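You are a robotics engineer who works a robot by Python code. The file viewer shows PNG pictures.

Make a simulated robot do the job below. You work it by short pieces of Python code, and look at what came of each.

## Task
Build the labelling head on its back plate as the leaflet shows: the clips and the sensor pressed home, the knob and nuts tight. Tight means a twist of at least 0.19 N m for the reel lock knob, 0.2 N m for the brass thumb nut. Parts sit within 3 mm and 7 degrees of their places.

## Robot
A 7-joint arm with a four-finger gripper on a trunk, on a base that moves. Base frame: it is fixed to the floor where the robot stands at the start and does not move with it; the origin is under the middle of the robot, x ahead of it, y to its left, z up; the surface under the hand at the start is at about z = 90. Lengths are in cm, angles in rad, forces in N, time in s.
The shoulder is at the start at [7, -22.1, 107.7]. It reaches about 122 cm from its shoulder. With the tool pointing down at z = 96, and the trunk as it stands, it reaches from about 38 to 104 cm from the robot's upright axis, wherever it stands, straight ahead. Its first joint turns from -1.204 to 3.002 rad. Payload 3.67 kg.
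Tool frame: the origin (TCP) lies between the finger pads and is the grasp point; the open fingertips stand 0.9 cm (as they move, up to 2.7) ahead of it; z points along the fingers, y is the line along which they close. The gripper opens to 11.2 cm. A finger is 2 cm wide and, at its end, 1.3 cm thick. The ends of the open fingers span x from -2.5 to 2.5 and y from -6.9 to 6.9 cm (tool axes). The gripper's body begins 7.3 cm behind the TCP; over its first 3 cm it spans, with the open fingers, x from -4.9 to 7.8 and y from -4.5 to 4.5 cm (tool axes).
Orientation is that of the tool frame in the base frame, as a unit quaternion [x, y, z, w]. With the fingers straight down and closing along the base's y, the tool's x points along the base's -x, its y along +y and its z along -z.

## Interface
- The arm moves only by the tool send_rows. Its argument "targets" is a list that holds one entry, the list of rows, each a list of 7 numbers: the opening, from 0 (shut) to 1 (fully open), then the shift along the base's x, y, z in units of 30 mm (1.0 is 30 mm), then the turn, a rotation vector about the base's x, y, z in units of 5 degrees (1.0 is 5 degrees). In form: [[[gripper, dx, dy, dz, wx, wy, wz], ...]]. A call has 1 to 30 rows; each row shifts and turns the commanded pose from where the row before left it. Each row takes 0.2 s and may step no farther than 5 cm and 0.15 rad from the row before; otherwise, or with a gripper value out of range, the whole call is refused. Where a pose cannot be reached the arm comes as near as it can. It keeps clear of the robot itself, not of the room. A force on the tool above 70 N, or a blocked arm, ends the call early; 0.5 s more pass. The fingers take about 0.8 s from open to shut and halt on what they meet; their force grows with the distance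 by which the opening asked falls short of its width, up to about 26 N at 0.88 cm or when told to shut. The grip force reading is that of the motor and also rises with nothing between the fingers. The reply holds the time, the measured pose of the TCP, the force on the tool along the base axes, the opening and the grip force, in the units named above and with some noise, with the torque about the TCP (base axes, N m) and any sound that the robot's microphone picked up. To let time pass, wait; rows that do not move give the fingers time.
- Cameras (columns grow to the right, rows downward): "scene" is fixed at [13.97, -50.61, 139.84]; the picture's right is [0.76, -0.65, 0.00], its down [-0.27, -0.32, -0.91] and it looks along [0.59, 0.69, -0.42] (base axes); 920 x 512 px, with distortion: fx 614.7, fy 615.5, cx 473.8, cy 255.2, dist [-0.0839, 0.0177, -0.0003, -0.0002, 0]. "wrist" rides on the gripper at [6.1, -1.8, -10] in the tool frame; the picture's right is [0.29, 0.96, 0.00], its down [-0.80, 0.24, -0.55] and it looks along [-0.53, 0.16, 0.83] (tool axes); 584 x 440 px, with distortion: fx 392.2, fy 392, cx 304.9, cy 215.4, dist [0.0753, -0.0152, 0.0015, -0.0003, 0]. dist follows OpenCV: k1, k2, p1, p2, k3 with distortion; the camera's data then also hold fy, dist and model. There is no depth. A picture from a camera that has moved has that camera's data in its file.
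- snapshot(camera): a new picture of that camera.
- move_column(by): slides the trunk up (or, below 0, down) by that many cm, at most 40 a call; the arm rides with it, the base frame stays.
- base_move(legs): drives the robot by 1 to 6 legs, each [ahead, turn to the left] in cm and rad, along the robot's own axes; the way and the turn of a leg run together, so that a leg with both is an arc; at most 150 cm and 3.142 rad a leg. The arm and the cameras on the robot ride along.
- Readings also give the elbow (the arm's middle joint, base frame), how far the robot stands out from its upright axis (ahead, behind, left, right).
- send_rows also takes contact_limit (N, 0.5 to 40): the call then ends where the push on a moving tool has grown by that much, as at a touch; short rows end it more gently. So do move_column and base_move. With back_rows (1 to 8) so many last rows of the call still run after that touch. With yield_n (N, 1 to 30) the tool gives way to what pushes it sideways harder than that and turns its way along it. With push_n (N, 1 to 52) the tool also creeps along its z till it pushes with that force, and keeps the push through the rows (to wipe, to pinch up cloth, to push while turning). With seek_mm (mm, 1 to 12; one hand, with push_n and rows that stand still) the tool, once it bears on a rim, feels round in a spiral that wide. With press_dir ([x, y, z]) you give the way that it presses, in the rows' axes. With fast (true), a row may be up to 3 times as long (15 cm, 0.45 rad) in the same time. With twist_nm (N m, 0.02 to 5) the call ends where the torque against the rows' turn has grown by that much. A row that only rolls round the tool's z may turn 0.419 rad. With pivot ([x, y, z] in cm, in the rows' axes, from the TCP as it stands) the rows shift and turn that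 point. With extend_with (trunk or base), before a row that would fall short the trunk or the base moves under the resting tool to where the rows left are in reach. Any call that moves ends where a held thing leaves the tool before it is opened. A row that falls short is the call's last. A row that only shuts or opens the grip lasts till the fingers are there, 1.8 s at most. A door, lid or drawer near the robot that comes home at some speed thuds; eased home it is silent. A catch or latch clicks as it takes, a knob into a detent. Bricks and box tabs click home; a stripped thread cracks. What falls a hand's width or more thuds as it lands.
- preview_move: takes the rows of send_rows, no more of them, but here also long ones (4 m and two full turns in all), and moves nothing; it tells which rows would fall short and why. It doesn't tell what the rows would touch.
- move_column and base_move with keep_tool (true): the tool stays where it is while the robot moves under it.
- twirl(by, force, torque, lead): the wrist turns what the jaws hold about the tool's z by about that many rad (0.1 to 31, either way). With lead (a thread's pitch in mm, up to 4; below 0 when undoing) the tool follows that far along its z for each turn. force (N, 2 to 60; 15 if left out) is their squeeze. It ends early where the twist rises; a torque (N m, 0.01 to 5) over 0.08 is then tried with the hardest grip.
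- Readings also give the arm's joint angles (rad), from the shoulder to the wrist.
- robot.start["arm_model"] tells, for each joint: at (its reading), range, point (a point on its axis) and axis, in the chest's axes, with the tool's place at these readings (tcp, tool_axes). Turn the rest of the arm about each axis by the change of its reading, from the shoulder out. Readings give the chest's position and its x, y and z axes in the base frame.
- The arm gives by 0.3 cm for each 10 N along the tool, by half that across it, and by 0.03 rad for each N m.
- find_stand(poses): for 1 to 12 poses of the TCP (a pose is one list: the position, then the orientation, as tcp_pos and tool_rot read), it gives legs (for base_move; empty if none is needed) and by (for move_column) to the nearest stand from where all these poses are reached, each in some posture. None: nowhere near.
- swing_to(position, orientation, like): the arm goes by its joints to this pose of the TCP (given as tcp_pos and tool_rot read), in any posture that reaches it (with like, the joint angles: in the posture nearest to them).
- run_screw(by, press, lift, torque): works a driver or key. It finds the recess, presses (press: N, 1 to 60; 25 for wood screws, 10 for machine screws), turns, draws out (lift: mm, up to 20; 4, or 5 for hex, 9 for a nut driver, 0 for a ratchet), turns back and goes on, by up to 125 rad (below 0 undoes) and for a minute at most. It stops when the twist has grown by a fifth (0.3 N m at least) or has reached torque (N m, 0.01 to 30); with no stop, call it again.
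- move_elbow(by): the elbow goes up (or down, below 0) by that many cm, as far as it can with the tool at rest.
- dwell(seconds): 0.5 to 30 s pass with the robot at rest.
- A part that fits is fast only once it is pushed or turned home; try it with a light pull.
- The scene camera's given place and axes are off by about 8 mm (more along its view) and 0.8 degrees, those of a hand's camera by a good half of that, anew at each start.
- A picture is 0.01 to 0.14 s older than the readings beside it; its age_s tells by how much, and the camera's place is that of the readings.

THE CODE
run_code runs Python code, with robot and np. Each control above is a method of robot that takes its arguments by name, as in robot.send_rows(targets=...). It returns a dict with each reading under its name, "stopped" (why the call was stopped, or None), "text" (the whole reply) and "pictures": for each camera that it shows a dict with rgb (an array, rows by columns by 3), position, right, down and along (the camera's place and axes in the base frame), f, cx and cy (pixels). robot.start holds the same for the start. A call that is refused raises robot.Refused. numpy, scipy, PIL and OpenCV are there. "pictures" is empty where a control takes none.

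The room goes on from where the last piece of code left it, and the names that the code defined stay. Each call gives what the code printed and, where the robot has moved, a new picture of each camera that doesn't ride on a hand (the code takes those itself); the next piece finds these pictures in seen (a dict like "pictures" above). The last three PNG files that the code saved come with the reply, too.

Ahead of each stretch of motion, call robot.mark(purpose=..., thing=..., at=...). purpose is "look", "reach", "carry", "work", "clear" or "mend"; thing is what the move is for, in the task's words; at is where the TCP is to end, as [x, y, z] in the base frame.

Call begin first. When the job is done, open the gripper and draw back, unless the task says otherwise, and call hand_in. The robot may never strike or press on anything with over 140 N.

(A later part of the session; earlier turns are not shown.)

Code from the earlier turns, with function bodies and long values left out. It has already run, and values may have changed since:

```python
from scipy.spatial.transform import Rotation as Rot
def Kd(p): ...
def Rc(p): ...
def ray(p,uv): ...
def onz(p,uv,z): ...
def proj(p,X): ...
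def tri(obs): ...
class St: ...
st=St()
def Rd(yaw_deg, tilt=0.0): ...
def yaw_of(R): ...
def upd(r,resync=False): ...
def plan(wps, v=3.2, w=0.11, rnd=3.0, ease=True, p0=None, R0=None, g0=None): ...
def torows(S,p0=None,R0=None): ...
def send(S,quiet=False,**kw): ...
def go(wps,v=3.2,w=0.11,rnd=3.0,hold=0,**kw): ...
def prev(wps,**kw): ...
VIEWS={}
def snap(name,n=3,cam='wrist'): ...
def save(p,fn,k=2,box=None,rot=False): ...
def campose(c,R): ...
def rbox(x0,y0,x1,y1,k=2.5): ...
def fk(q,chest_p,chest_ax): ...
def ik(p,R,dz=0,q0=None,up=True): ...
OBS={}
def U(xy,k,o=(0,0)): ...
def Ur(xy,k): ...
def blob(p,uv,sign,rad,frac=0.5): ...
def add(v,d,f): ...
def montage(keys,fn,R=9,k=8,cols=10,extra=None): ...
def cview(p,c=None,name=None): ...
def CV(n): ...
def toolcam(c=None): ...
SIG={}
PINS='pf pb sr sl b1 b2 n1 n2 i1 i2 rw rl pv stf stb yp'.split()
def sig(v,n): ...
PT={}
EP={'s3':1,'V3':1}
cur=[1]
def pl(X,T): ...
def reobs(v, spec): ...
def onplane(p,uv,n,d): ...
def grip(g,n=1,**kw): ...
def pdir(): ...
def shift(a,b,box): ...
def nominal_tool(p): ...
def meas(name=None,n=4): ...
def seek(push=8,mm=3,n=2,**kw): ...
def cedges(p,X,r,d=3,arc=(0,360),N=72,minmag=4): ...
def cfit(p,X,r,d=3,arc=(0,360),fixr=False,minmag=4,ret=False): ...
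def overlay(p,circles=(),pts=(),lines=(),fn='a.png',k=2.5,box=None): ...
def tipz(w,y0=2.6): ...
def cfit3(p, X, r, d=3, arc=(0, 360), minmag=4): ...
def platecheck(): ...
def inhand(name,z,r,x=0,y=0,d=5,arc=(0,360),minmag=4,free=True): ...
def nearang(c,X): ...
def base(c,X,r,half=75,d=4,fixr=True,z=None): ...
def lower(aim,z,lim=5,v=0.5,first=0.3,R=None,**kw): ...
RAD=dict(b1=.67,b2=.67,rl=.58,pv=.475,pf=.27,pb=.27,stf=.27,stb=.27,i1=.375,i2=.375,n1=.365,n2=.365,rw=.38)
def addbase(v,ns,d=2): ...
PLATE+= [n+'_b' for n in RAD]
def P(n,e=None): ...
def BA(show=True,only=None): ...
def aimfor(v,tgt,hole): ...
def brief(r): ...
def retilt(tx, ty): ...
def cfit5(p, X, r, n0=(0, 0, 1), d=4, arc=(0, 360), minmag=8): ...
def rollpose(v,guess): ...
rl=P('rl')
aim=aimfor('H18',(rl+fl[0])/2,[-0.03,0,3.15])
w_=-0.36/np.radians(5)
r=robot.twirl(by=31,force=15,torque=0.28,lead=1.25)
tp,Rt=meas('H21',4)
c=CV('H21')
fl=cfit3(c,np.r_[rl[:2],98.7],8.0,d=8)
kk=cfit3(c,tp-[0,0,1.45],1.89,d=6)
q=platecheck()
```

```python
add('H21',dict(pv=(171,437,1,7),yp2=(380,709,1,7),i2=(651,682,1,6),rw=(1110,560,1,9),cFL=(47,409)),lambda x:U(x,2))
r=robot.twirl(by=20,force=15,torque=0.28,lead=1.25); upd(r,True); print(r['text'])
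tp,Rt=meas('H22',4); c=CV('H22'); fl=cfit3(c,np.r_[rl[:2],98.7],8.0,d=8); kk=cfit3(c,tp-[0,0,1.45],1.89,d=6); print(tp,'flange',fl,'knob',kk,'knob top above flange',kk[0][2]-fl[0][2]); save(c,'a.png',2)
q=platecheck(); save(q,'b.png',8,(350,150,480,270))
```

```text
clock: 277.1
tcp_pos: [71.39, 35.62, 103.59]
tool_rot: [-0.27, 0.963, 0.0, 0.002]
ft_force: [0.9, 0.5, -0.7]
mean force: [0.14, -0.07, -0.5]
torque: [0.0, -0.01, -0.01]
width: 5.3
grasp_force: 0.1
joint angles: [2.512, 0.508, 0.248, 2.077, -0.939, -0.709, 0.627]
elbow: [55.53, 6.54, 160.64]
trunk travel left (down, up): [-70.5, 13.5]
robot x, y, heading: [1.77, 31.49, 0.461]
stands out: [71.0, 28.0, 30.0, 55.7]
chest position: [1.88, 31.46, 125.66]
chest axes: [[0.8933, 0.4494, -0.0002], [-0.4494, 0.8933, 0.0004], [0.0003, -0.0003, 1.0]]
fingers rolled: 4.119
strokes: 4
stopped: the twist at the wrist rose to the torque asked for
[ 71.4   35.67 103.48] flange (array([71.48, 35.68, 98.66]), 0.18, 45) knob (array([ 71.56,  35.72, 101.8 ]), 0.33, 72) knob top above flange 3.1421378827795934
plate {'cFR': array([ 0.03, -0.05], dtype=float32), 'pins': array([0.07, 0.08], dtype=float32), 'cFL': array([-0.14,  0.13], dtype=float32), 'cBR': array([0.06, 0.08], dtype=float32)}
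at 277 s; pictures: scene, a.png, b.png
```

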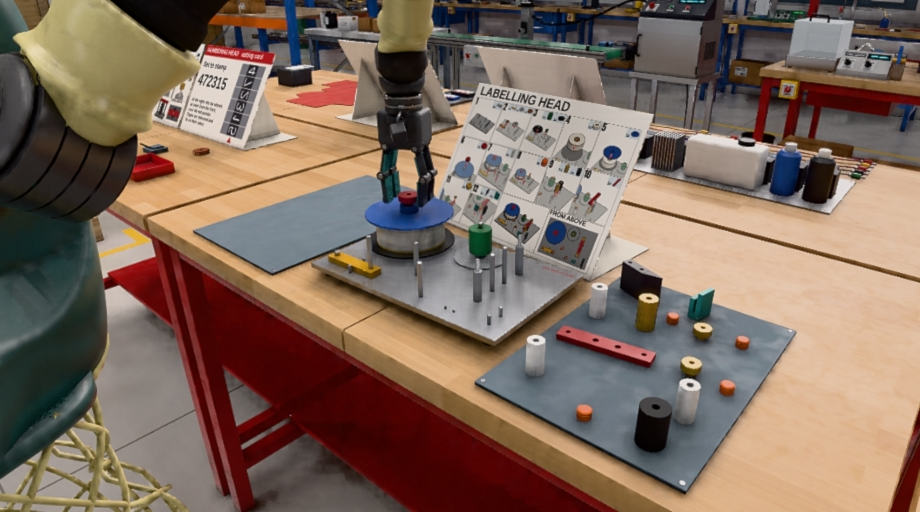

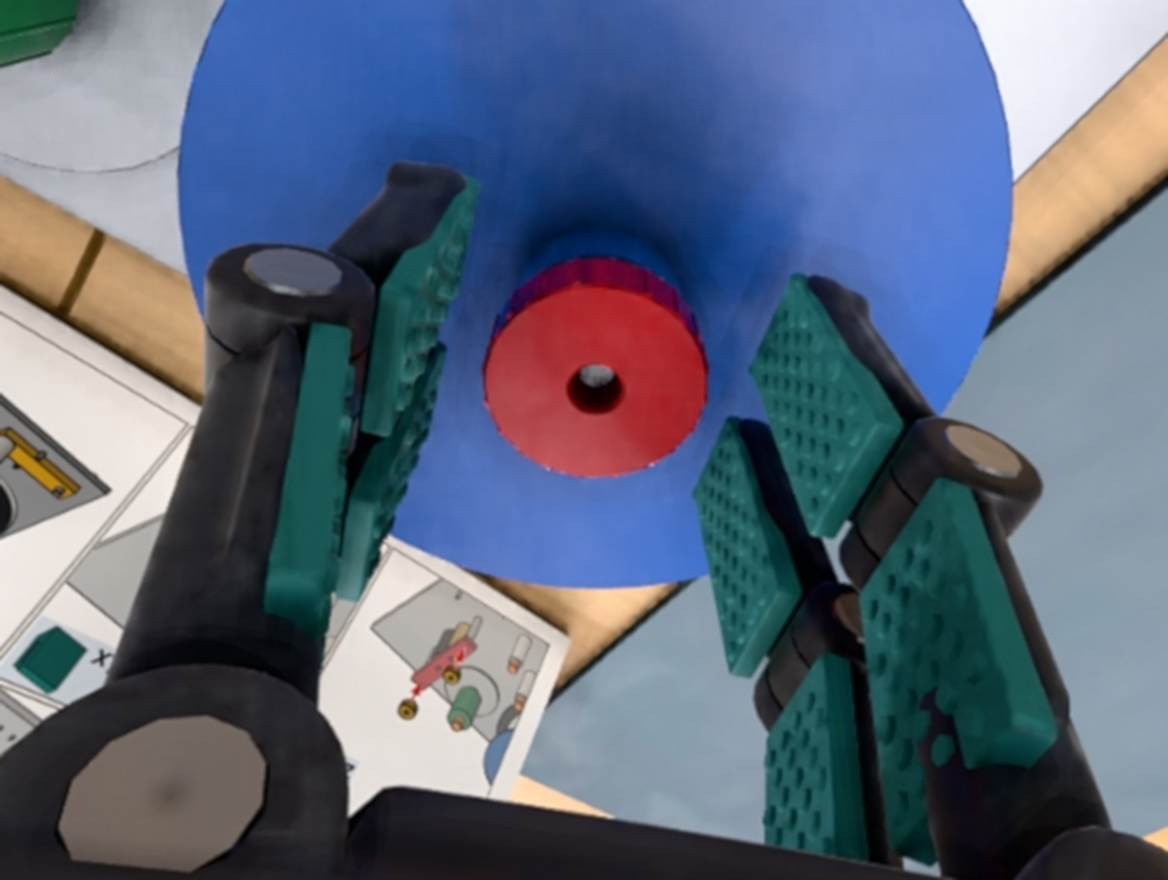

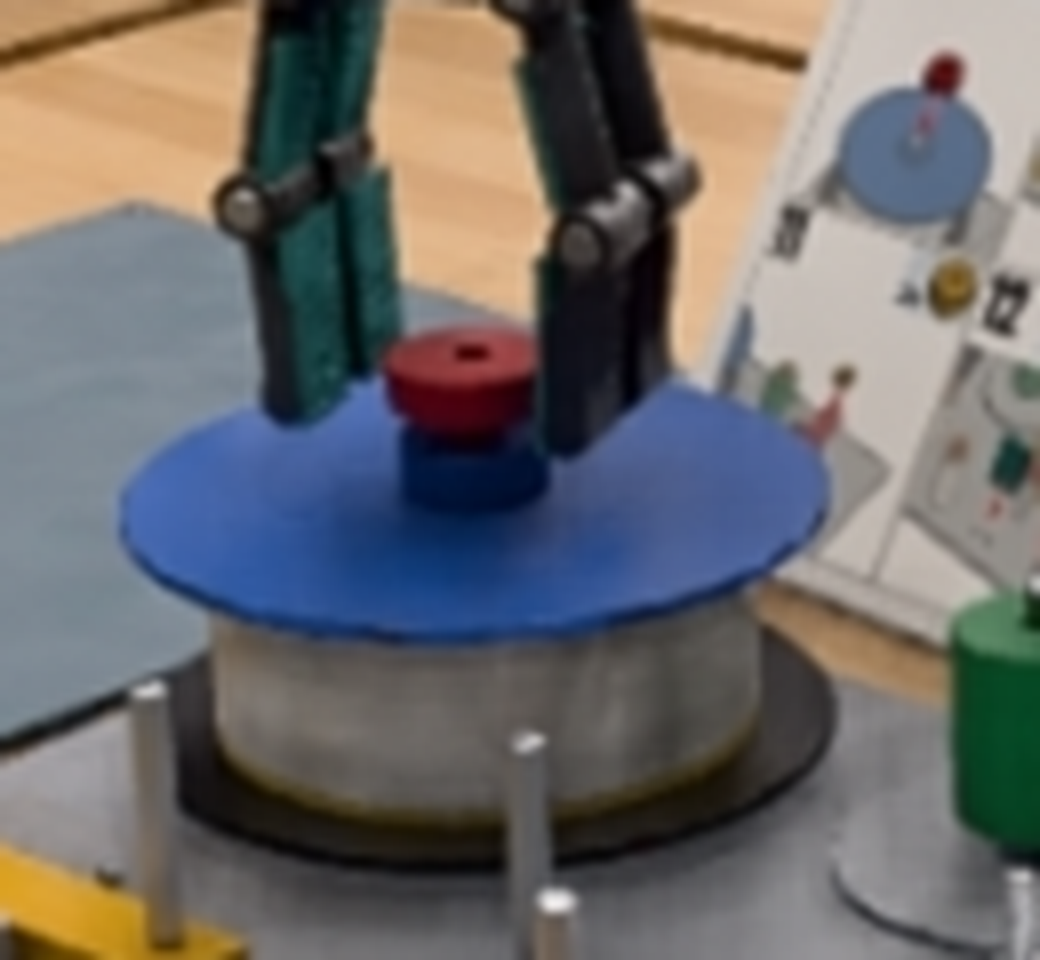

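```python
CH=np.array([1.88,31.5,125.7]); CAX=np.array([[0.8933,0.4494,0],[-0.4494,0.8933,0],[0,0,1.]])
def jac(q):
    a,M,e=fk(q,CH,CAX); J=np.zeros((6,7))
    for i in range(7):
        d=q.copy(); d[i]+=1e-5; a2,M2,_=fk(d,CH,CAX); J[:3,i]=(a2-a)/1e-5/100; J[3:,i]=Rot.from_matrix(M2@M.T).as_rotvec()/1e-5
    return a,M,J
def simq(q,S,W=np.ones(7)):
    q=np.array(q,float); out=[]
    for p,R,g in S:
        for it in range(3):
            a,M,J=jac(q); er=np.r_[(p-a)/100,(R*Rot.from_matrix(M).inv()).as_rotvec()]; Wi=np.diag(1/W)
            q=q+Wi@J.T@np.linalg.solve(J@Wi@J.T+1e-6*np.eye(6),er)
        out.append(q.copy())
    return np.array(out)
p_=np.array([71.4,35.7,104.])
print(simq([2.388,0.798,0.559,2.07,-1.206,-1.035,-1.529],[(p_,Rd(y),0) for y in np.linspace(165,-82.5,40)])[-1],'vs [2.553,0.021,-0.099,2.075,0.075,-0.478,1.745]')
S=plan([([68.5,-8.2,103.5],None,0),([59,30.8,102.5],Rd(102.3),0)],p0=[68.5,-8.2,93.3],R0=Rd(99.6),g0=0)
print(simq([2.597,0.569,-0.731,2.094,0.014,-0.279,-2.18],S)[-1],'vs [2.644,-0.042,-0.129,2.386,0.363,-0.286,-1.761]')
PLATE+=['yp2']; PT['yp2']=np.array([58.5,31.3,99.3])
q=snap('s11',10,'scene'); EP['s11']=1; save(q,'a.png',10,(350,225,440,305))
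save(VIEWS['s2'],'b.png',4,(465,250,805,500))
```

```text
[ 2.56  0.11 -0.04  2.07 -0.15 -0.49  1.95] vs [2.553,0.021,-0.099,2.075,0.075,-0.478,1.745]
[ 2.65 -0.04 -0.13  2.38  0.36 -0.29 -1.76] vs [2.644,-0.042,-0.129,2.386,0.363,-0.286,-1.761]
at 277 s; pictures: a.png, b.png
```

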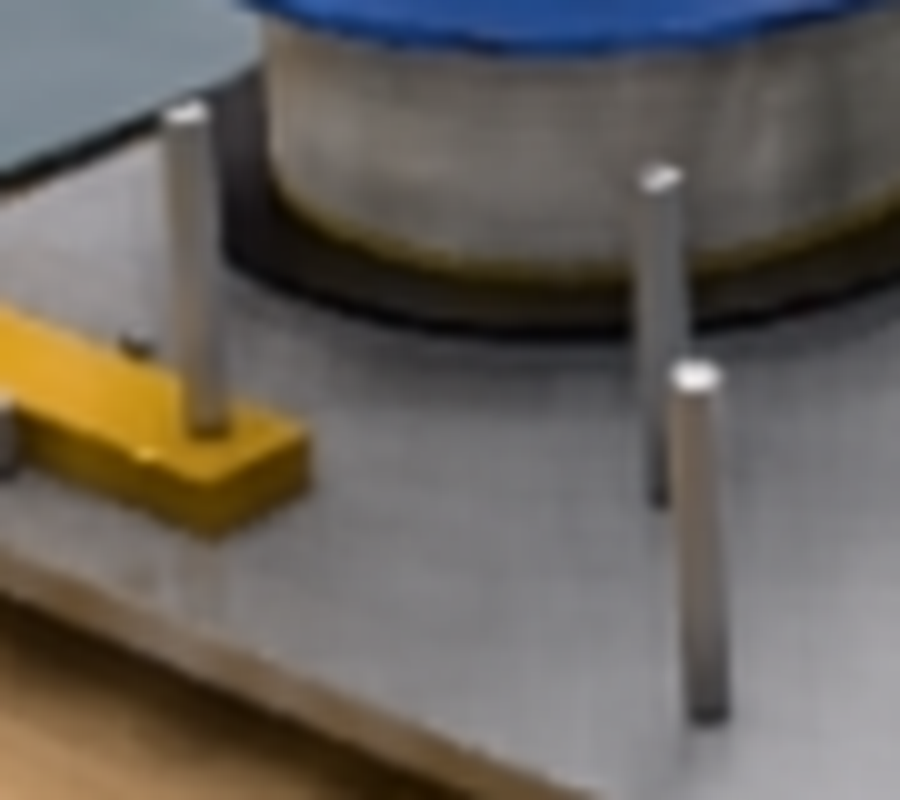

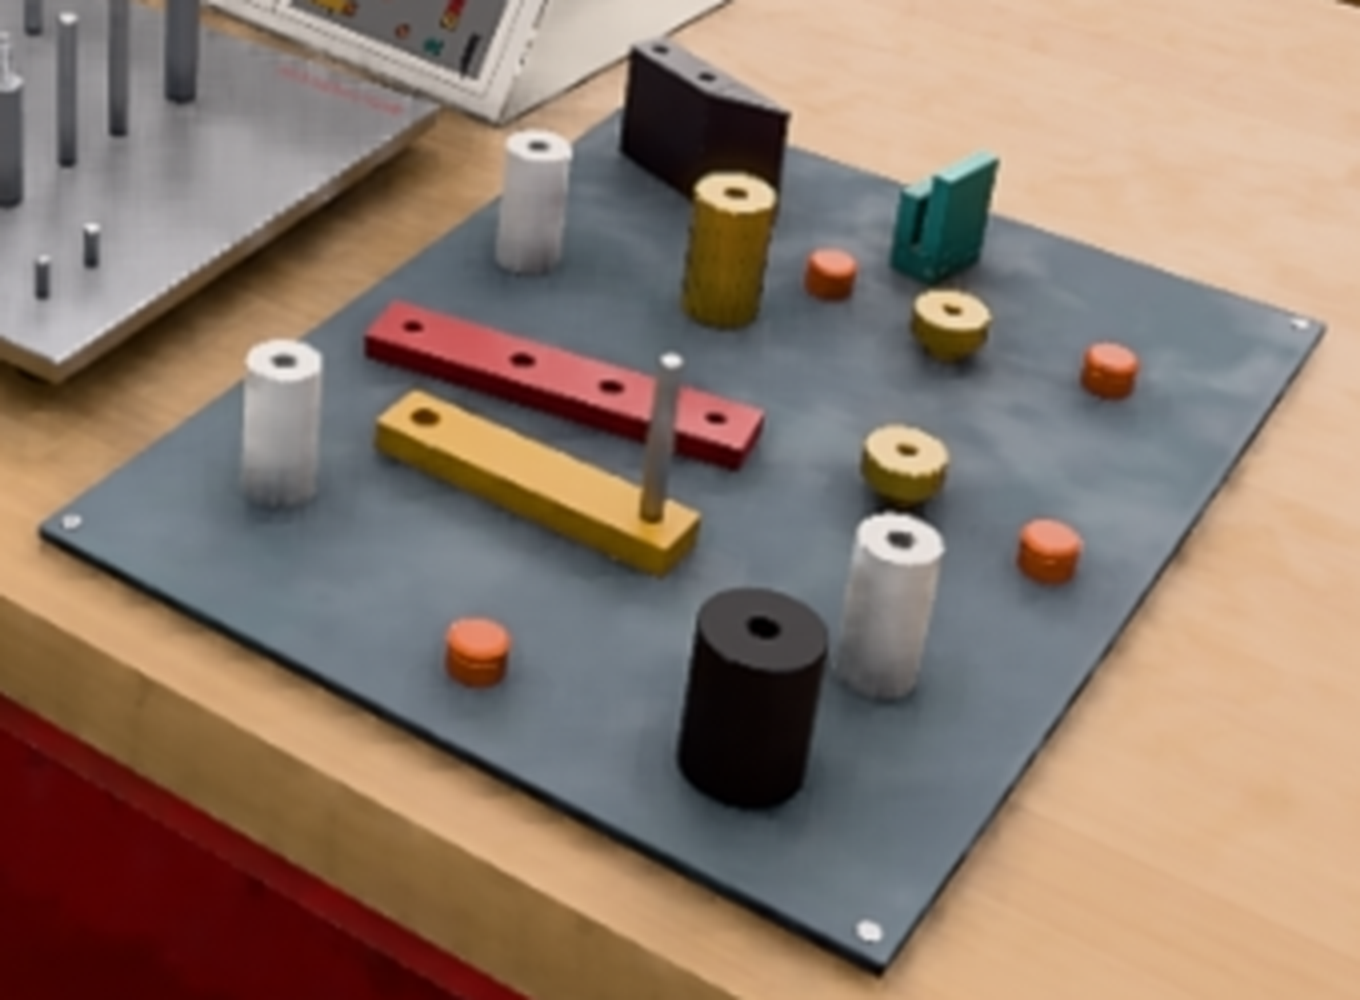

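```python
add('s11',dict(yp2=(186,112),i2=(660,177),i1=(695,376)),lambda x:U(x,10,(350,225)))
BA(only=['s11','H21'])
cs=CV('s2'); MAT={}
MAT['wC']=onz(cs,OBS['s2','wC'],PT['wA'][2])
for n,uv in dict(cA=(478,638),cB=(1050,538),cC=(1111,359),cD=(832,265)).items(): MAT[n]=onz(cs,U(uv,4,(465,250)),91.65)
for n in('wA','wB','bk','br','nA','nB','k1','k2','r1','r4'): MAT[n]=PT[n].copy()
for n in MAT: print(n,MAT[n])
def trip(q,p,R,wps):
    S=plan(wps,p0=p,R0=R,g0=0.4,v=1.5,w=0.06); Q=simq(q,S); return Q,S[-1][0],S[-1][1]
def simjob(q0,seq):
    q=np.array(q0); p=st.mp.copy(); R=st.mR
    for name,X,z,yaw in seq:
        Q,p,R=trip(q,p,R,[(np.r_[p[:2],106],),(np.r_[X[:2],105],Rd(yaw)),(np.r_[X[:2],z],)]); q=Q[-1]
        print(name,q,'max j1 %.2f min j2 %.2f'%(Q[:,0].max(),Q[:,1].min()),'elbow',fk(q,CH,CAX)[2])
simjob(st.last['joint angles'],[('wA',MAT['wA'],95.5,0),('yp2',P('yp2'),98.5,10),('wB',MAT['wB'],95.5,10),('i2',P('i2'),97.3,45),('wC',MAT['wC'],95.5,0),('i1',P('i1'),97.3,10),('cA',MAT['cA'],93.4,0),('yp2',P('yp2'),101,10),('bk',MAT['bk'],95.5,0),('n2',P('n2'),97,100)])
```

```text
cost 90.8 n 340 wt [ 0.41 -0.07  0.03] [0.03 0.02 0.07] wr [-0.53 -0.1   0.02] [0.06 0.07 0.06] T {1: (array([ 0.88, -1.16]), 1.66)}
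H21 [-0.01 -0.03  0.12] [-0.    0.01  0.01]
cFL [53.75 40.8  92.18] [0.06 0.06 0.06] H18(0.4,-0.2) H21(0.3,-0.2) H4(0.2,-0.1) H5(-0.0,0.2) V1(0.2,-0.2) V5b(-0.1,0.3) s2(0.0,-0.9) s3(-0.1,-0.8)
i1 [61.51 18.63 98.04] [0.04 0.05 0.06] H20(-0.1,0.1) V1(-0.2,-0.4) V1_b(0.2,0.2) V2(0.2,0.3) V2_b(-0.7,-0.2) s11(-0.0,-0.1) s2(-0.3,0.3) s3(-0.1,0.1)
i2 [65.29 25.04 98.04] [0.04 0.04 0.06] H13_b(0.1,0.5) H18(0.1,-0.1) H20(-0.5,0.3) H21(0.0,-0.3) V1(-0.3,-0.3) V1_b(0.1,0.4) V2(0.0,-0.3) s11(-0.2,-0.1) s2(0.0,0.1) s3(-0.2,0.0)
pv [57.67 38.24 94.06] [0.05 0.05 0.07] H13(0.1,-0.1) H18(0.1,0.4) H21(-0.6,0.5) H3(-0.2,-0.4) H4(-0.4,0.2) H5(0.0,0.1) V1(-0.1,-0.1) V1_b(-0.1,0.3) s2(0.2,0.8) s3(0.2,0.5)
rw [77.45 23.06 98.9 ] [0.04 0.05 0.07] H13(-0.0,-0.2) H20(0.1,-0.0) H21(0.1,0.2) V1(0.0,-0.1) V1_b(0.4,0.3) s2(0.1,-0.1) s3(-0.1,0.4)
yp2 [59.41 29.91 99.22] [0.06 0.06 0.07] H21(0.0,-0.0) s11(-0.1,-0.0)
wC [ 69.98 -23.34  95.32]
cA [ 60.98 -15.42  91.65]
cB [ 78.3  -24.08  91.65]
cC [ 89.33 -20.12  91.65]
cD [87.26 -9.89 91.65]
wA [63.02 -5.03 95.32]
wB [80.55 -0.9  95.33]
bk [ 63.69 -23.05  95.31]
br [83.31 -7.87 95.3 ]
nA [ 78.33 -18.76  92.14]
nB [ 87.12 -15.01  92.14]
k1 [90.64  1.14 95.4 ]
k2 [90.02 -1.6  95.4 ]
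r1 [72.48 -2.26 91.38]
r4 [ 76.05 -12.9   91.38]
wA [ 3.02  0.81 -0.74  2.25 -1.21 -0.5   0.66] max j1 3.21 min j2 0.51 elbow [ 41.94 -17.16 159.19]
yp2 [ 2.57  0.33  0.04  2.38 -1.05 -0.35  1.16] max j1 3.23 min j2 0.33 elbow [ 52.08  13.16 165.18]
wB [ 2.75  0.96 -0.31  1.88 -1.07 -0.76  0.41] max j1 2.93 min j2 0.34 elbow [ 50.22 -17.2  151.28]
i2 [ 2.56  0.64  0.06  2.28 -1.25 -0.59  0.54] max j1 2.94 min j2 0.64 elbow [ 55.18  -0.8  158.78]
wC [ 3.28  0.98 -0.99  1.88 -1.03 -0.72  0.17] max j1 3.36 min j2 0.64 elbow [ 36.7  -25.89 152.33]
i1 [ 2.65  0.51 -0.19  2.38 -1.18 -0.37  1.02] max j1 3.37 min j2 0.51 elbow [ 51.55   2.67 163.76]
cA [ 3.21  0.88 -1.02  2.16 -1.2  -0.52  0.43] max j1 3.38 min j2 0.51 elbow [ 36.7  -22.89 156.43]
yp2 [ 2.63  0.38  0.06  2.38 -1.02 -0.43  1.13] max j1 3.40 min j2 0.38 elbow [ 50.68   9.95 166.07]
bk [ 3.37  0.91 -1.12  2.01 -1.08 -0.66  0.2 ] max j1 3.45 min j2 0.38 elbow [ 32.92 -25.92 154.55]
n2 [ 2.66  1.11  0.08  2.09 -1.4  -1.   -0.68] max j1 3.47 min j2 0.79 elbow [ 51.51 -20.36 144.6 ]
at 277 s; pictures: none, as the robot has not moved
```

```python
def nullmove(q,sw):
    q=np.array(q,float); p,M,_=fk(q,CH,CAX); R=Rot.from_matrix(M)
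    for i in range(200):
        J=jac(q)[2]; n=np.linalg.svd(J)[2][-1]; n=n*np.sign(n[4])
        if q[4]>=sw: break
        q=simq(q+0.02*n,[(p,R,0)])[-1]
    return q
def simjob(q0,seq,zc=104.5):
    q=np.array(q0); p=st.mp.copy(); R=st.mR; out=[]
    for name,X,z,yaw in seq:
        Q,p,R=trip(q,p,R,[(np.r_[p[:2],max(zc,p[2]+3) if p[1]>5 else zc-2],),(np.r_[X[:2],zc if X[1]>5 else zc-3],Rd(yaw)),(np.r_[X[:2],z],)]); q=Q[-1]
        print('%-4s'%name,q,'max j1 %.2f min j2 %.2f'%(Q[:,0].max(),Q[:,1].min()),'elbow',fk(q,CH,CAX)[2])
qa=nullmove(st.last['joint angles'],0.0); print(qa,fk(qa,CH,CAX)[2])
print('A: elbow raised')
simjob(qa,[('wA',MAT['wA'],95.5,0),('yp2',P('yp2'),98.5,10),('wB',MAT['wB'],95.5,10),('i2',P('i2'),97.3,45),('wC',MAT['wC'],95.5,0),('i1',P('i1'),97.3,10),('cA',MAT['cA'],93.4,0),('yp2',P('yp2'),101,10),('bk',MAT['bk'],95.5,60),('n2',P('n2'),97,100)])
print('B: turn clockwise')
simjob(st.last['joint angles'],[('wA',MAT['wA'],95.5,-80),('yp2',P('yp2'),98.5,-80),('wB',MAT['wB'],95.5,-100),('i2',P('i2'),97.3,-110),('wC',MAT['wC'],95.5,-160),('i1',P('i1'),97.3,-100),('cA',MAT['cA'],93.4,-100),('yp2',P('yp2'),101,-80),('bk',MAT['bk'],95.5,-80),('n2',P('n2'),97,-80)])
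```

```text
[ 2.55  0.05 -0.08  2.08  0.   -0.47 -0.18] [ 47.88  26.59 166.84]
A: elbow raised
wA   [ 2.68  0.52 -0.75  2.25 -0.11 -0.21 -0.32] max j1 2.78 min j2 0.05 elbow [ 50.2   -0.4  163.81]
yp2  [ 2.56  0.04 -0.11  2.38  0.17 -0.19  0.01] max j1 2.79 min j2 0.01 elbow [ 47.27  27.05 167.14]
wB   [ 2.49  0.52 -0.52  1.88 -0.1  -0.46 -0.34] max j1 2.69 min j2 0.01 elbow [ 56.46   3.51 159.09]
i2   [ 2.53  0.19 -0.19  2.28 -0.18 -0.23 -0.4 ] max j1 2.68 min j2 0.18 elbow [ 51.53  20.21 165.32]
wC   [ 2.77  0.74 -0.93  1.88 -0.18 -0.46 -0.48] max j1 2.84 min j2 0.18 elbow [ 48.48 -11.29 158.99]
i1   [ 2.57  0.21 -0.32  2.38  0.06 -0.15 -0.14] max j1 2.85 min j2 0.16 elbow [ 50.59  18.08 166.32]
cA   [ 2.77  0.66 -0.94  2.16 -0.19 -0.24 -0.44] max j1 2.88 min j2 0.16 elbow [ 48.02  -8.52 161.39]
yp2  [ 2.62  0.02 -0.12  2.38  0.18 -0.24 -0.  ] max j1 2.89 min j2 0.01 elbow [ 44.78  26.67 168.89]
bk   [ 3.05  0.8  -1.05  2.01 -0.67 -0.46 -1.16] max j1 3.11 min j2 0.01 elbow [ 40.25 -18.13 159.4 ]
n2   [ 2.59  0.56 -0.25  2.09 -0.76 -0.46 -1.1 ] max j1 3.13 min j2 0.56 elbow [ 53.95   1.32 161.  ]
B: turn clockwise
wA   [ 2.77  0.6  -0.74  2.25 -0.62 -0.26  1.56] max j1 2.90 min j2 0.51 elbow [ 47.88  -5.42 163.34]
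yp2  [ 2.57  0.11 -0.08  2.38 -0.27 -0.19  2.01] max j1 2.92 min j2 0.11 elbow [ 48.54  23.53 167.11]
wB   [ 2.55  0.6  -0.47  1.88 -0.36 -0.48  1.8 ] max j1 2.70 min j2 0.11 elbow [ 55.26  -0.99 158.61]
i2   [ 2.52  0.17 -0.2   2.28 -0.09 -0.23  2.21] max j1 2.67 min j2 0.15 elbow [ 51.33  21.15 165.36]
wC   [ 2.72  0.71 -0.94  1.88 -0.05 -0.46  2.2 ] max j1 2.79 min j2 0.15 elbow [ 49.81  -9.5  159.11]
i1   [ 2.58  0.24 -0.3   2.38 -0.23 -0.16  2.05] max j1 2.81 min j2 0.23 elbow [ 50.75  16.08 166.3 ]
cA   [ 2.86  0.71 -0.95  2.16 -0.55 -0.27  1.64] max j1 2.99 min j2 0.23 elbow [ 45.59 -11.82 161.02]
yp2  [ 2.63  0.12 -0.07  2.38 -0.28 -0.25  2.01] max j1 3.01 min j2 0.12 elbow [ 46.46  22.04 168.84]
bk   [ 3.06  0.8  -1.05  2.01 -0.7  -0.47  1.3 ] max j1 3.13 min j2 0.12 elbow [ 39.94 -18.48 159.27]
n2   [ 2.55  0.45 -0.31  2.09 -0.47 -0.39  1.79] max j1 3.14 min j2 0.43 elbow [ 54.25   6.9  162.38]
at 277 s; pictures: none, as the robot has not moved
```

```python
wA=MAT['wA']
robot.mark(purpose='reach',thing='white guide roller',at=[float(wA[0]),float(wA[1]),95.6])
r=robot.move_elbow(by=7); upd(r,True); brief(r); print(r['joint angles'],r['elbow'])
st.g=r['width']/11.2; p0=st.p.copy()
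wps=[(np.r_[p0[:2],106.5],None,st.g),(np.r_[67,18,104.5],Rd(15),0.33),(np.r_[wA[:2]+[0,2],102],Rd(5),0.32),(np.r_[wA[:2],101],None,0.32),(np.r_[wA[:2],99.3],None,0.32)]
Q=simq(r['joint angles'],plan(wps,v=1.5)); print(Q[:,0].max(),Q[-1])
r=go(wps,v=3.6,rnd=1.6,hold=2)
def locate(name,X,rh,ro=None,d=6,show=True,k=2):
    p=snap(name,6); EP[name]=cur[0]; c=CV(name); f=cfit(c,X,rh,d=d); g=cfit(c,f[0],ro,d=2.5) if ro else None
    print('seen',f,g,'moved',f[0]-X,'tool',c['tp'],'cmd',st.p)
    if show: overlay(c,[(f[0],f[1])]+([(g[0],g[1])] if g else []),k=k)
    return c,f,g
c,f,g=locate('V16',wA,0.42,1.1)
```

```text
t 278.6 p [71.38, 35.8, 103.58] yaw 31.3 tilt(0.004,-0.001) F [-0.6, -0.9, -0.3] T [-0.03, -0.01, 0.0] w 5.3 gf 0.0 elbow z 166.15 [] stop 
[2.555, 0.195, 0.017, 2.077, -0.368, -0.496, 0.15] [50.37, 20.09, 166.15]
2.8720969650171266 [ 2.84  0.55 -0.76  2.26 -0.53 -0.32 -0.01]
t 282.1 p [63.03, -5.28, 99.37] yaw 5.3 tilt(0.000,0.000) F [0.1, -0.6, 1.3] T [0.0, 0.01, 0.01] w 3.64 gf 0.0 elbow z 166.08 ['mean force: [-0.02, -0.16, -0.27]'] stop 
seen (array([63.16, -5.1 , 95.32]), 0.48, 0.23, 72) (array([63.17, -5.11, 95.32]), 1.172, 0.32, 72) moved [ 0.15 -0.07  0.  ] tool [63.04 -5.24 99.28] cmd [63.02 -5.03 99.3 ]
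at 282 s; pictures: scene, a.png
```

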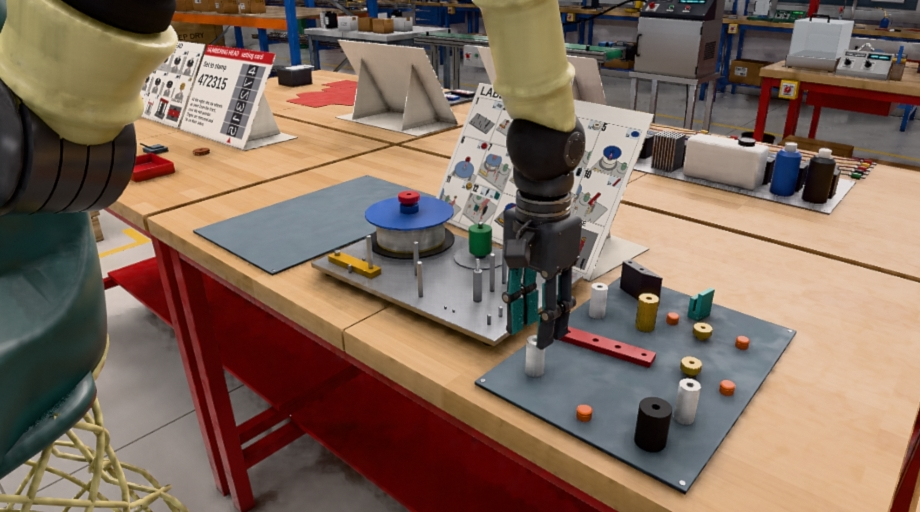

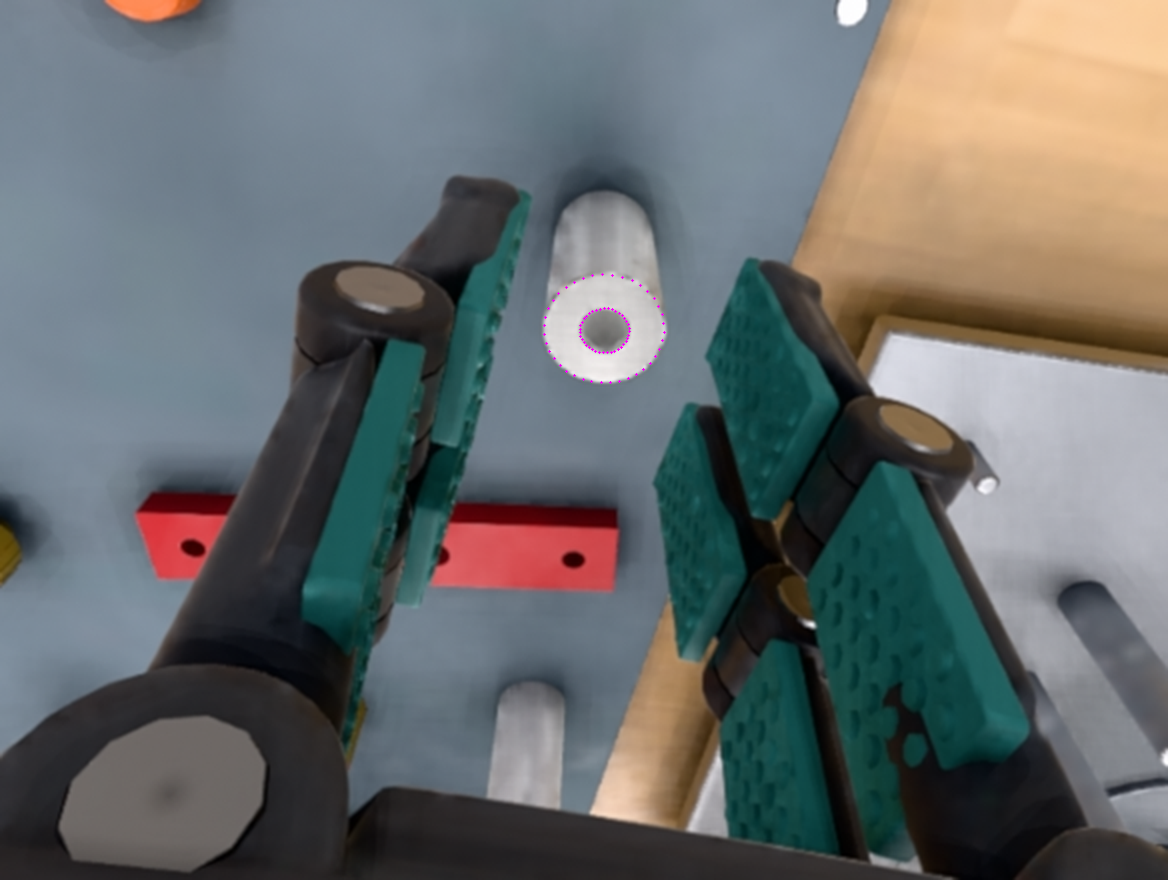

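```python
def pick(c,X,z,R,name,v=1.7,gain=0.8,careful=False):
    aim=st.p[:2]+(X-c['tp'])[:2]*gain; zb=(st.p-c['tp'])[2]*0.5; z0=st.p[2]
    kw=dict(contact_limit=8) if careful else {}
    r=go([(np.r_[aim,z0-0.35*(z0-z)],R,st.g),(np.r_[aim,z+zb],None,st.g)],v=v,rnd=0.7,**kw)
    r=grip(0.0,2); p=snap(name,4); EP[name]=cur[0]; print('tool',CV(name)['tp']); return r
def carry(wps,name,v=3.4,rnd=1.8,w=0.13):
    Q=simq(st.last['joint angles'],plan(wps,v=1.5,w=0.06)); print('j1 max %.2f'%Q[:,0].max(),Q[-1])
    r=go(wps,v=v,rnd=rnd,w=w,hold=2); tp,Rt=meas(name,6); return r
def showplate(name,extra=(),fn='a.png',k=2.5):
    c=CV(name); overlay(c,[(P(n+'_b'),RAD[n]) for n in RAD if n not in('rl','rw','pv')]+list(extra),[P(n) for n in PINS+['yp2'] if n in PLATE and (P(n)-c['position'])@c['along']>3],fn=fn,k=k); return c
r=pick(c,f[0],95.5,Rd(5),'G11'); print(inhand('G11',0.2,0.47,free=False),inhand('G11',0.2,1.175,d=3))
if 1.8<r['width']<2.4:
    T=P('yp2'); robot.mark(purpose='carry',thing='white guide roller',at=[float(T[0]),float(T[1]),98.4])
    r=carry([(np.r_[st.p[:2],102],None,0),(np.r_[61.8,8,105.8],None,0),(np.r_[T[:2],106.3],Rd(10),0),(np.r_[T[:2],104.8],None,0)],'H23')
    q=platecheck(); c=showplate('H23',[(np.r_[T[:2],93.35],0.38)])
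```

```text
t 283.3 p [63.04, -4.92, 95.47] yaw 5.3 tilt(0.000,0.000) F [-1.1, 0.7, -0.7] T [-0.01, -0.01, -0.01] w 3.64 gf 0.1 elbow z 163.57 [] stop 
t 284.3 p [63.07, -4.97, 95.42] yaw 5.3 tilt(0.000,0.000) F [0.3, 0.3, -0.6] T [0.01, 0.01, -0.01] w 2.25 gf 25.5 elbow z 163.62 ['mean force: [-0.07, -0.15, 0.02]'] stop 
tool [63.07 -4.91 95.31]
(array([-0.1 ,  0.05,  0.2 ]), 0.491, 0.29, 72) (array([-0.01,  0.02,  0.05]), 0.37, 72)
j1 max 2.89 [ 2.71  0.11 -0.08  2.38 -0.2  -0.33  0.37]
t 288.0 p [59.37, 29.97, 104.81] yaw 10.1 tilt(-0.002,-0.002) F [0.0, 0.1, -0.2] T [-0.02, 0.03, -0.01] w 2.25 gf 26.0 elbow z 171.21 ['mean force: [-0.05, 0.18, -0.22]'] stop 
plate {'cFR': array([ 0.02, -0.06], dtype=float32), 'pins': array([0.14, 0.07], dtype=float32), 'cFL': array([-0.04,  0.12], dtype=float32), 'cBR': array([0.01, 0.05], dtype=float32)}
at 288 s; pictures: scene, a.png
```

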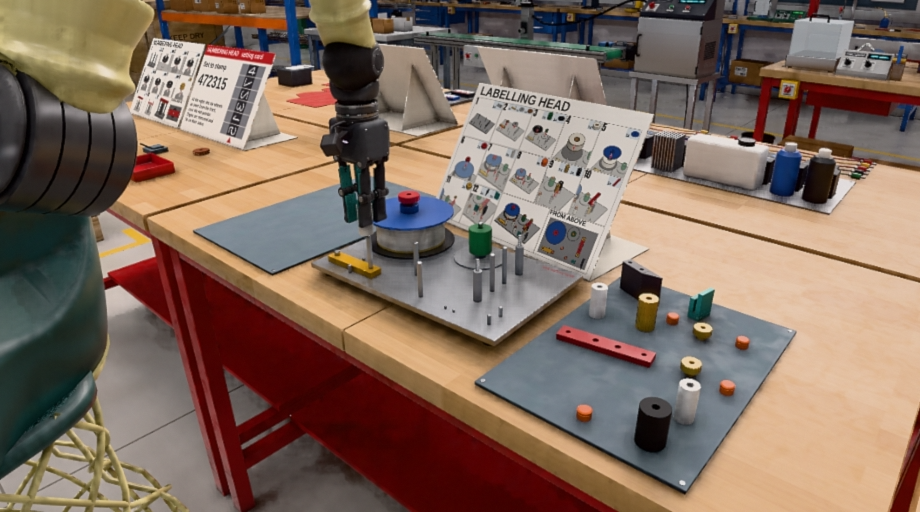

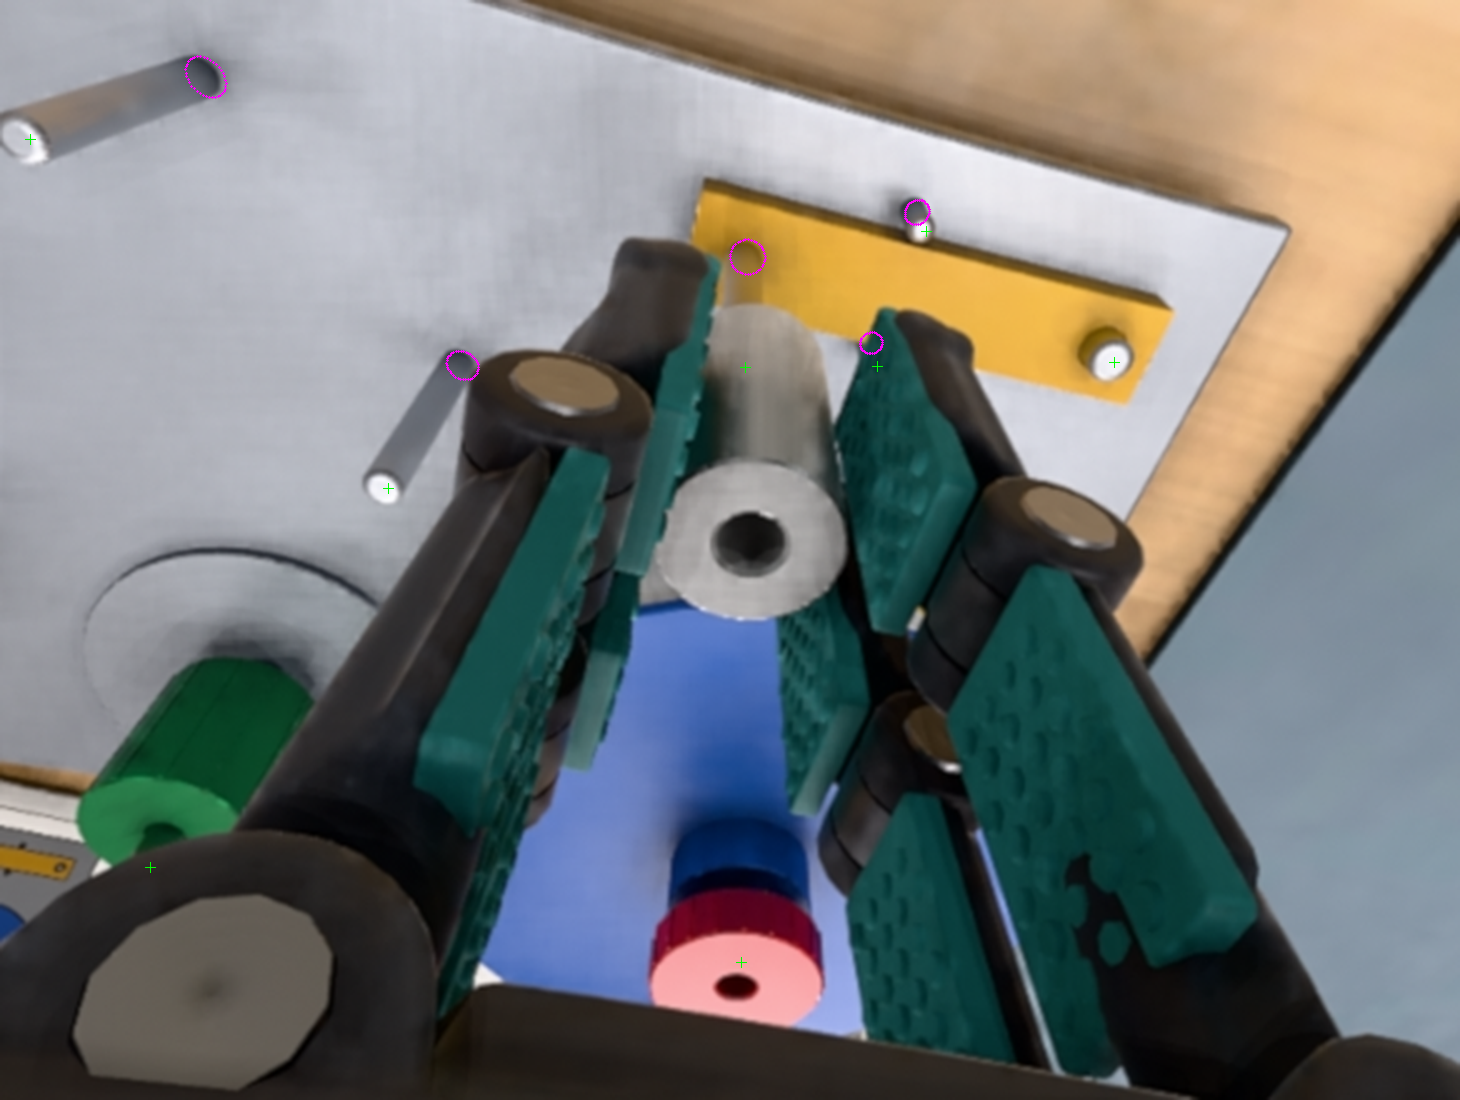

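```python
add('H23',dict(i1=(25,140),i2=(383,488,1,8),pv=(1110,361,1,9),stf=(921,230),cFL=(1291,228)),lambda x:U(x,2.5)); addbase('H23',['i1','i2'],3); SIG['H23','i1']=0.9
BA(only=['H23']); print(inhand('H23',0.05,1.175,d=3))
aim=aimfor('H23',P('yp2'),[-0.01,0.01,4.85])
r=lower(aim,97.8,lim=10)
tp,Rt=meas('H24'); print(tp); save(VIEWS['H24'],'a.png',2)
```

```text
cost 91.5 n 354 wt [ 0.42 -0.09  0.02] [0.03 0.02 0.07] wr [-0.59 -0.12 -0.02] [0.06 0.06 0.06] T {1: (array([ 0.89, -1.17]), 1.64)}
H23 [-0.04  0.07 -0.01] [ 0.04 -0.01 -0.01]
cFL [53.73 40.8  92.2 ] [0.05 0.06 0.06] H18(0.4,-0.3) H21(0.2,-0.2) H23(-0.0,-0.1) H4(0.1,-0.2) H5(-0.1,0.1) V1(0.3,-0.2) V5b(-0.1,0.3) s2(-0.0,-0.8) s3(-0.1,-0.8)
i1 [61.51 18.63 98.07] [0.03 0.04 0.06] H20(0.0,0.2) H23(-0.5,-0.3) H23_b(0.2,0.1) V1(-0.1,-0.3) V1_b(0.2,0.2) V2(0.2,0.3) V2_b(-0.7,-0.3) s11(-0.0,-0.1) s2(-0.4,0.3) s3(-0.1,0.1)
i2 [65.28 25.04 98.07] [0.04 0.04 0.06] H13_b(0.1,0.5) H18(0.1,-0.1) H20(-0.6,0.4) H21(0.1,-0.3) H23(-0.0,-0.7) H23_b(0.1,0.5) V1(-0.2,-0.3) V1_b(0.0,0.4) V2(0.1,-0.4) s11(-0.2,-0.1) s2(0.0,0.1) s3(-0.2,-0.0)
pv [57.66 38.24 94.09] [0.05 0.05 0.07] H13(0.1,-0.1) H18(0.1,0.4) H21(-0.6,0.5) H23(-0.1,-0.1) H3(-0.3,-0.3) H4(-0.4,0.2) H5(0.0,0.2) V1(-0.1,-0.1) V1_b(-0.1,0.3) s2(0.1,0.8) s3(0.3,0.4)
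stf [57.13 33.02 93.61] [0.04 0.05 0.07] H23(0.3,0.2) H3(0.1,0.5) H4(0.3,-0.3) V1(-0.1,-0.1) V1_b(-0.0,0.4) s2(-0.0,0.4) s3(0.5,0.4)
(array([0.01, 0.  , 0.01]), 0.27, 72)
off [ 0.13 -0.12] tool-cmd [-0.14  0.12 -0.03]
t 291.6 p [59.42, 29.9, 98.37] yaw 10.1 tilt(-0.002,-0.002) F [-1.1, 1.7, 1.5] T [0.04, 0.05, 0.01] w 2.25 gf 25.0 elbow z 167.06 [] stop stopped in row 15: the force on the tool changed by as much as was asked; the commanded pose now lies on the r
[59.43 29.85 98.38]
at 292 s; pictures: scene, a.png
```

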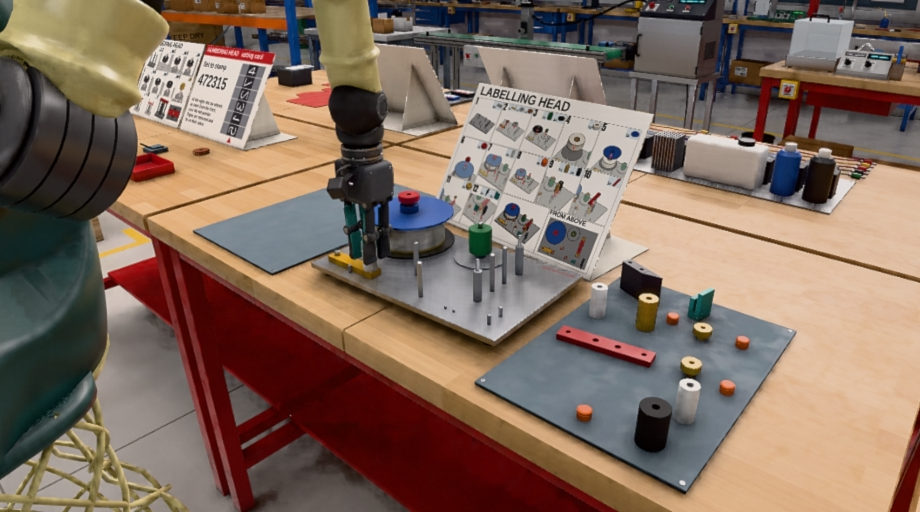

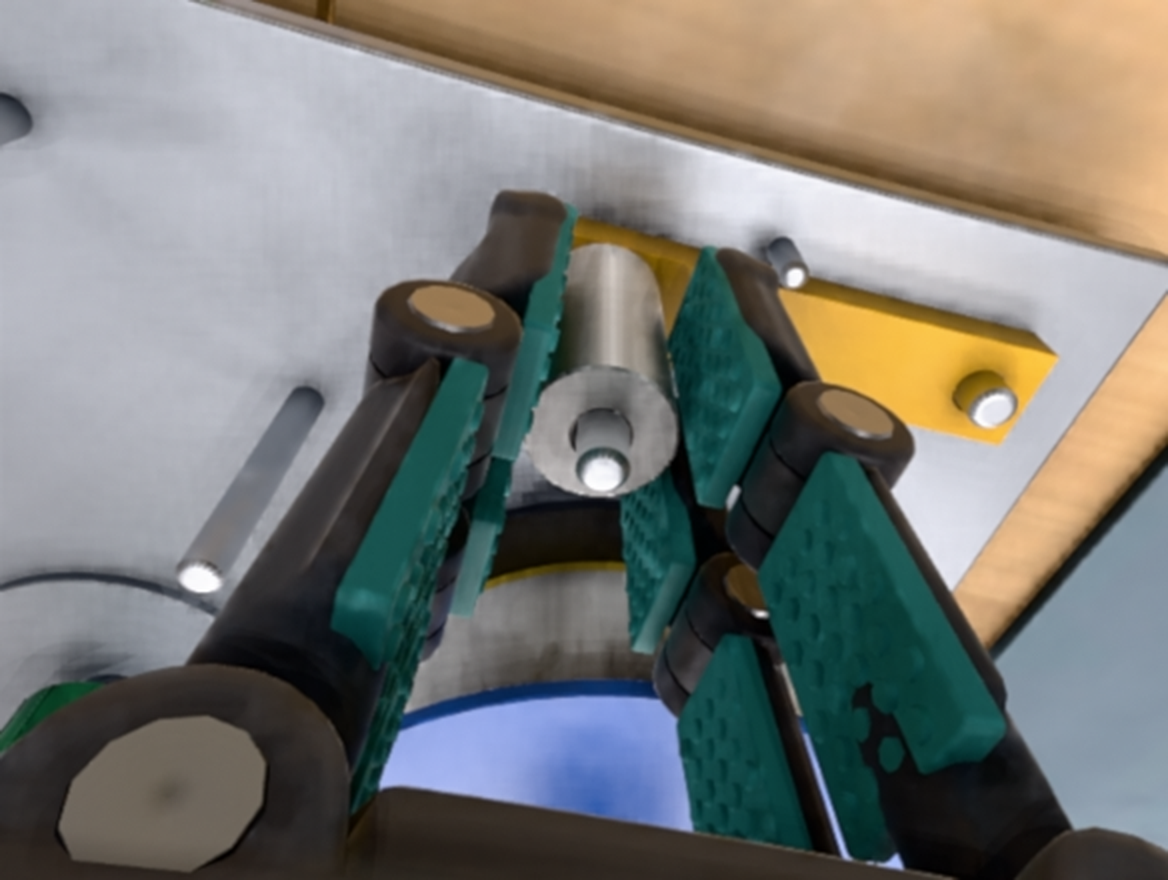

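```python
def leave_and_reach(thing0,thing1,gopen,X,yaw,g,zh,zup=104.0,zmid=102.0,zend=95.5,via=None):
    p0=st.p.copy()
    robot.mark(purpose='clear',thing=thing0,at=[float(p0[0]),float(p0[1]),zup])
    grip(gopen,1)
    robot.mark(purpose='reach',thing=thing1,at=[float(X[0]),float(X[1]),zend])
    d=(p0[:2]-X[:2]); d/=np.linalg.norm(d)
    wps=[(np.r_[p0[:2],zup],None,gopen)]+(via or [])+[(np.r_[X[:2]+2.0*d,zmid],Rd(yaw),g),(np.r_[X[:2],zmid-1.0],None,g),(np.r_[X[:2],zh],None,g)]
    Q=simq(st.last['joint angles'],plan(wps,v=1.5,w=0.06)); print('j1 max %.2f'%Q[:,0].max(),Q[-1])
    return go(wps,v=3.6,w=0.13,rnd=1.6,hold=2)
add('H24',dict(yp2=(603,470,1,13),i2=(201,577,1,11),pv=(992,407,1,12),stf=(795,276,1,6)),lambda x:U(x,2))
r=leave_and_reach('white guide roller','second white guide roller',0.30,MAT['wB'],10,0.32,99.3,zup=104.5,via=[(np.r_[73,10,104],None,0.32)])
c,f,g=locate('V17',MAT['wB'],0.47,1.17)
```

```text
t 292.1 p [59.55, 29.72, 98.41] yaw 10.1 tilt(-0.004,-0.002) F [-0.2, -0.3, 0.1] T [-0.01, -0.01, 0.01] w 3.29 gf 0.1 elbow z 166.89 ['mean force: [-0.06, 0.77, 0.52]'] stop 
j1 max 2.71 [ 2.64  0.61 -0.48  1.89 -0.44 -0.55 -0.06]
t 296.1 p [80.6, -0.87, 99.45] yaw 10.1 tilt(0.002,0.004) F [0.8, 0.2, 0.2] T [-0.03, -0.02, -0.02] w 3.49 gf 0.1 elbow z 160.84 ['mean force: [-0.01, 0.0, -0.08]'] stop 
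seen (array([80.61, -0.95, 95.33]), 0.43, 0.4, 72) (array([80.63, -0.93, 95.33]), 1.201, 0.28, 72) moved [ 0.07 -0.05  0.  ] tool [80.64 -0.94 99.36] cmd [80.55 -0.9  99.3 ]
at 296 s; pictures: scene, a.png
```

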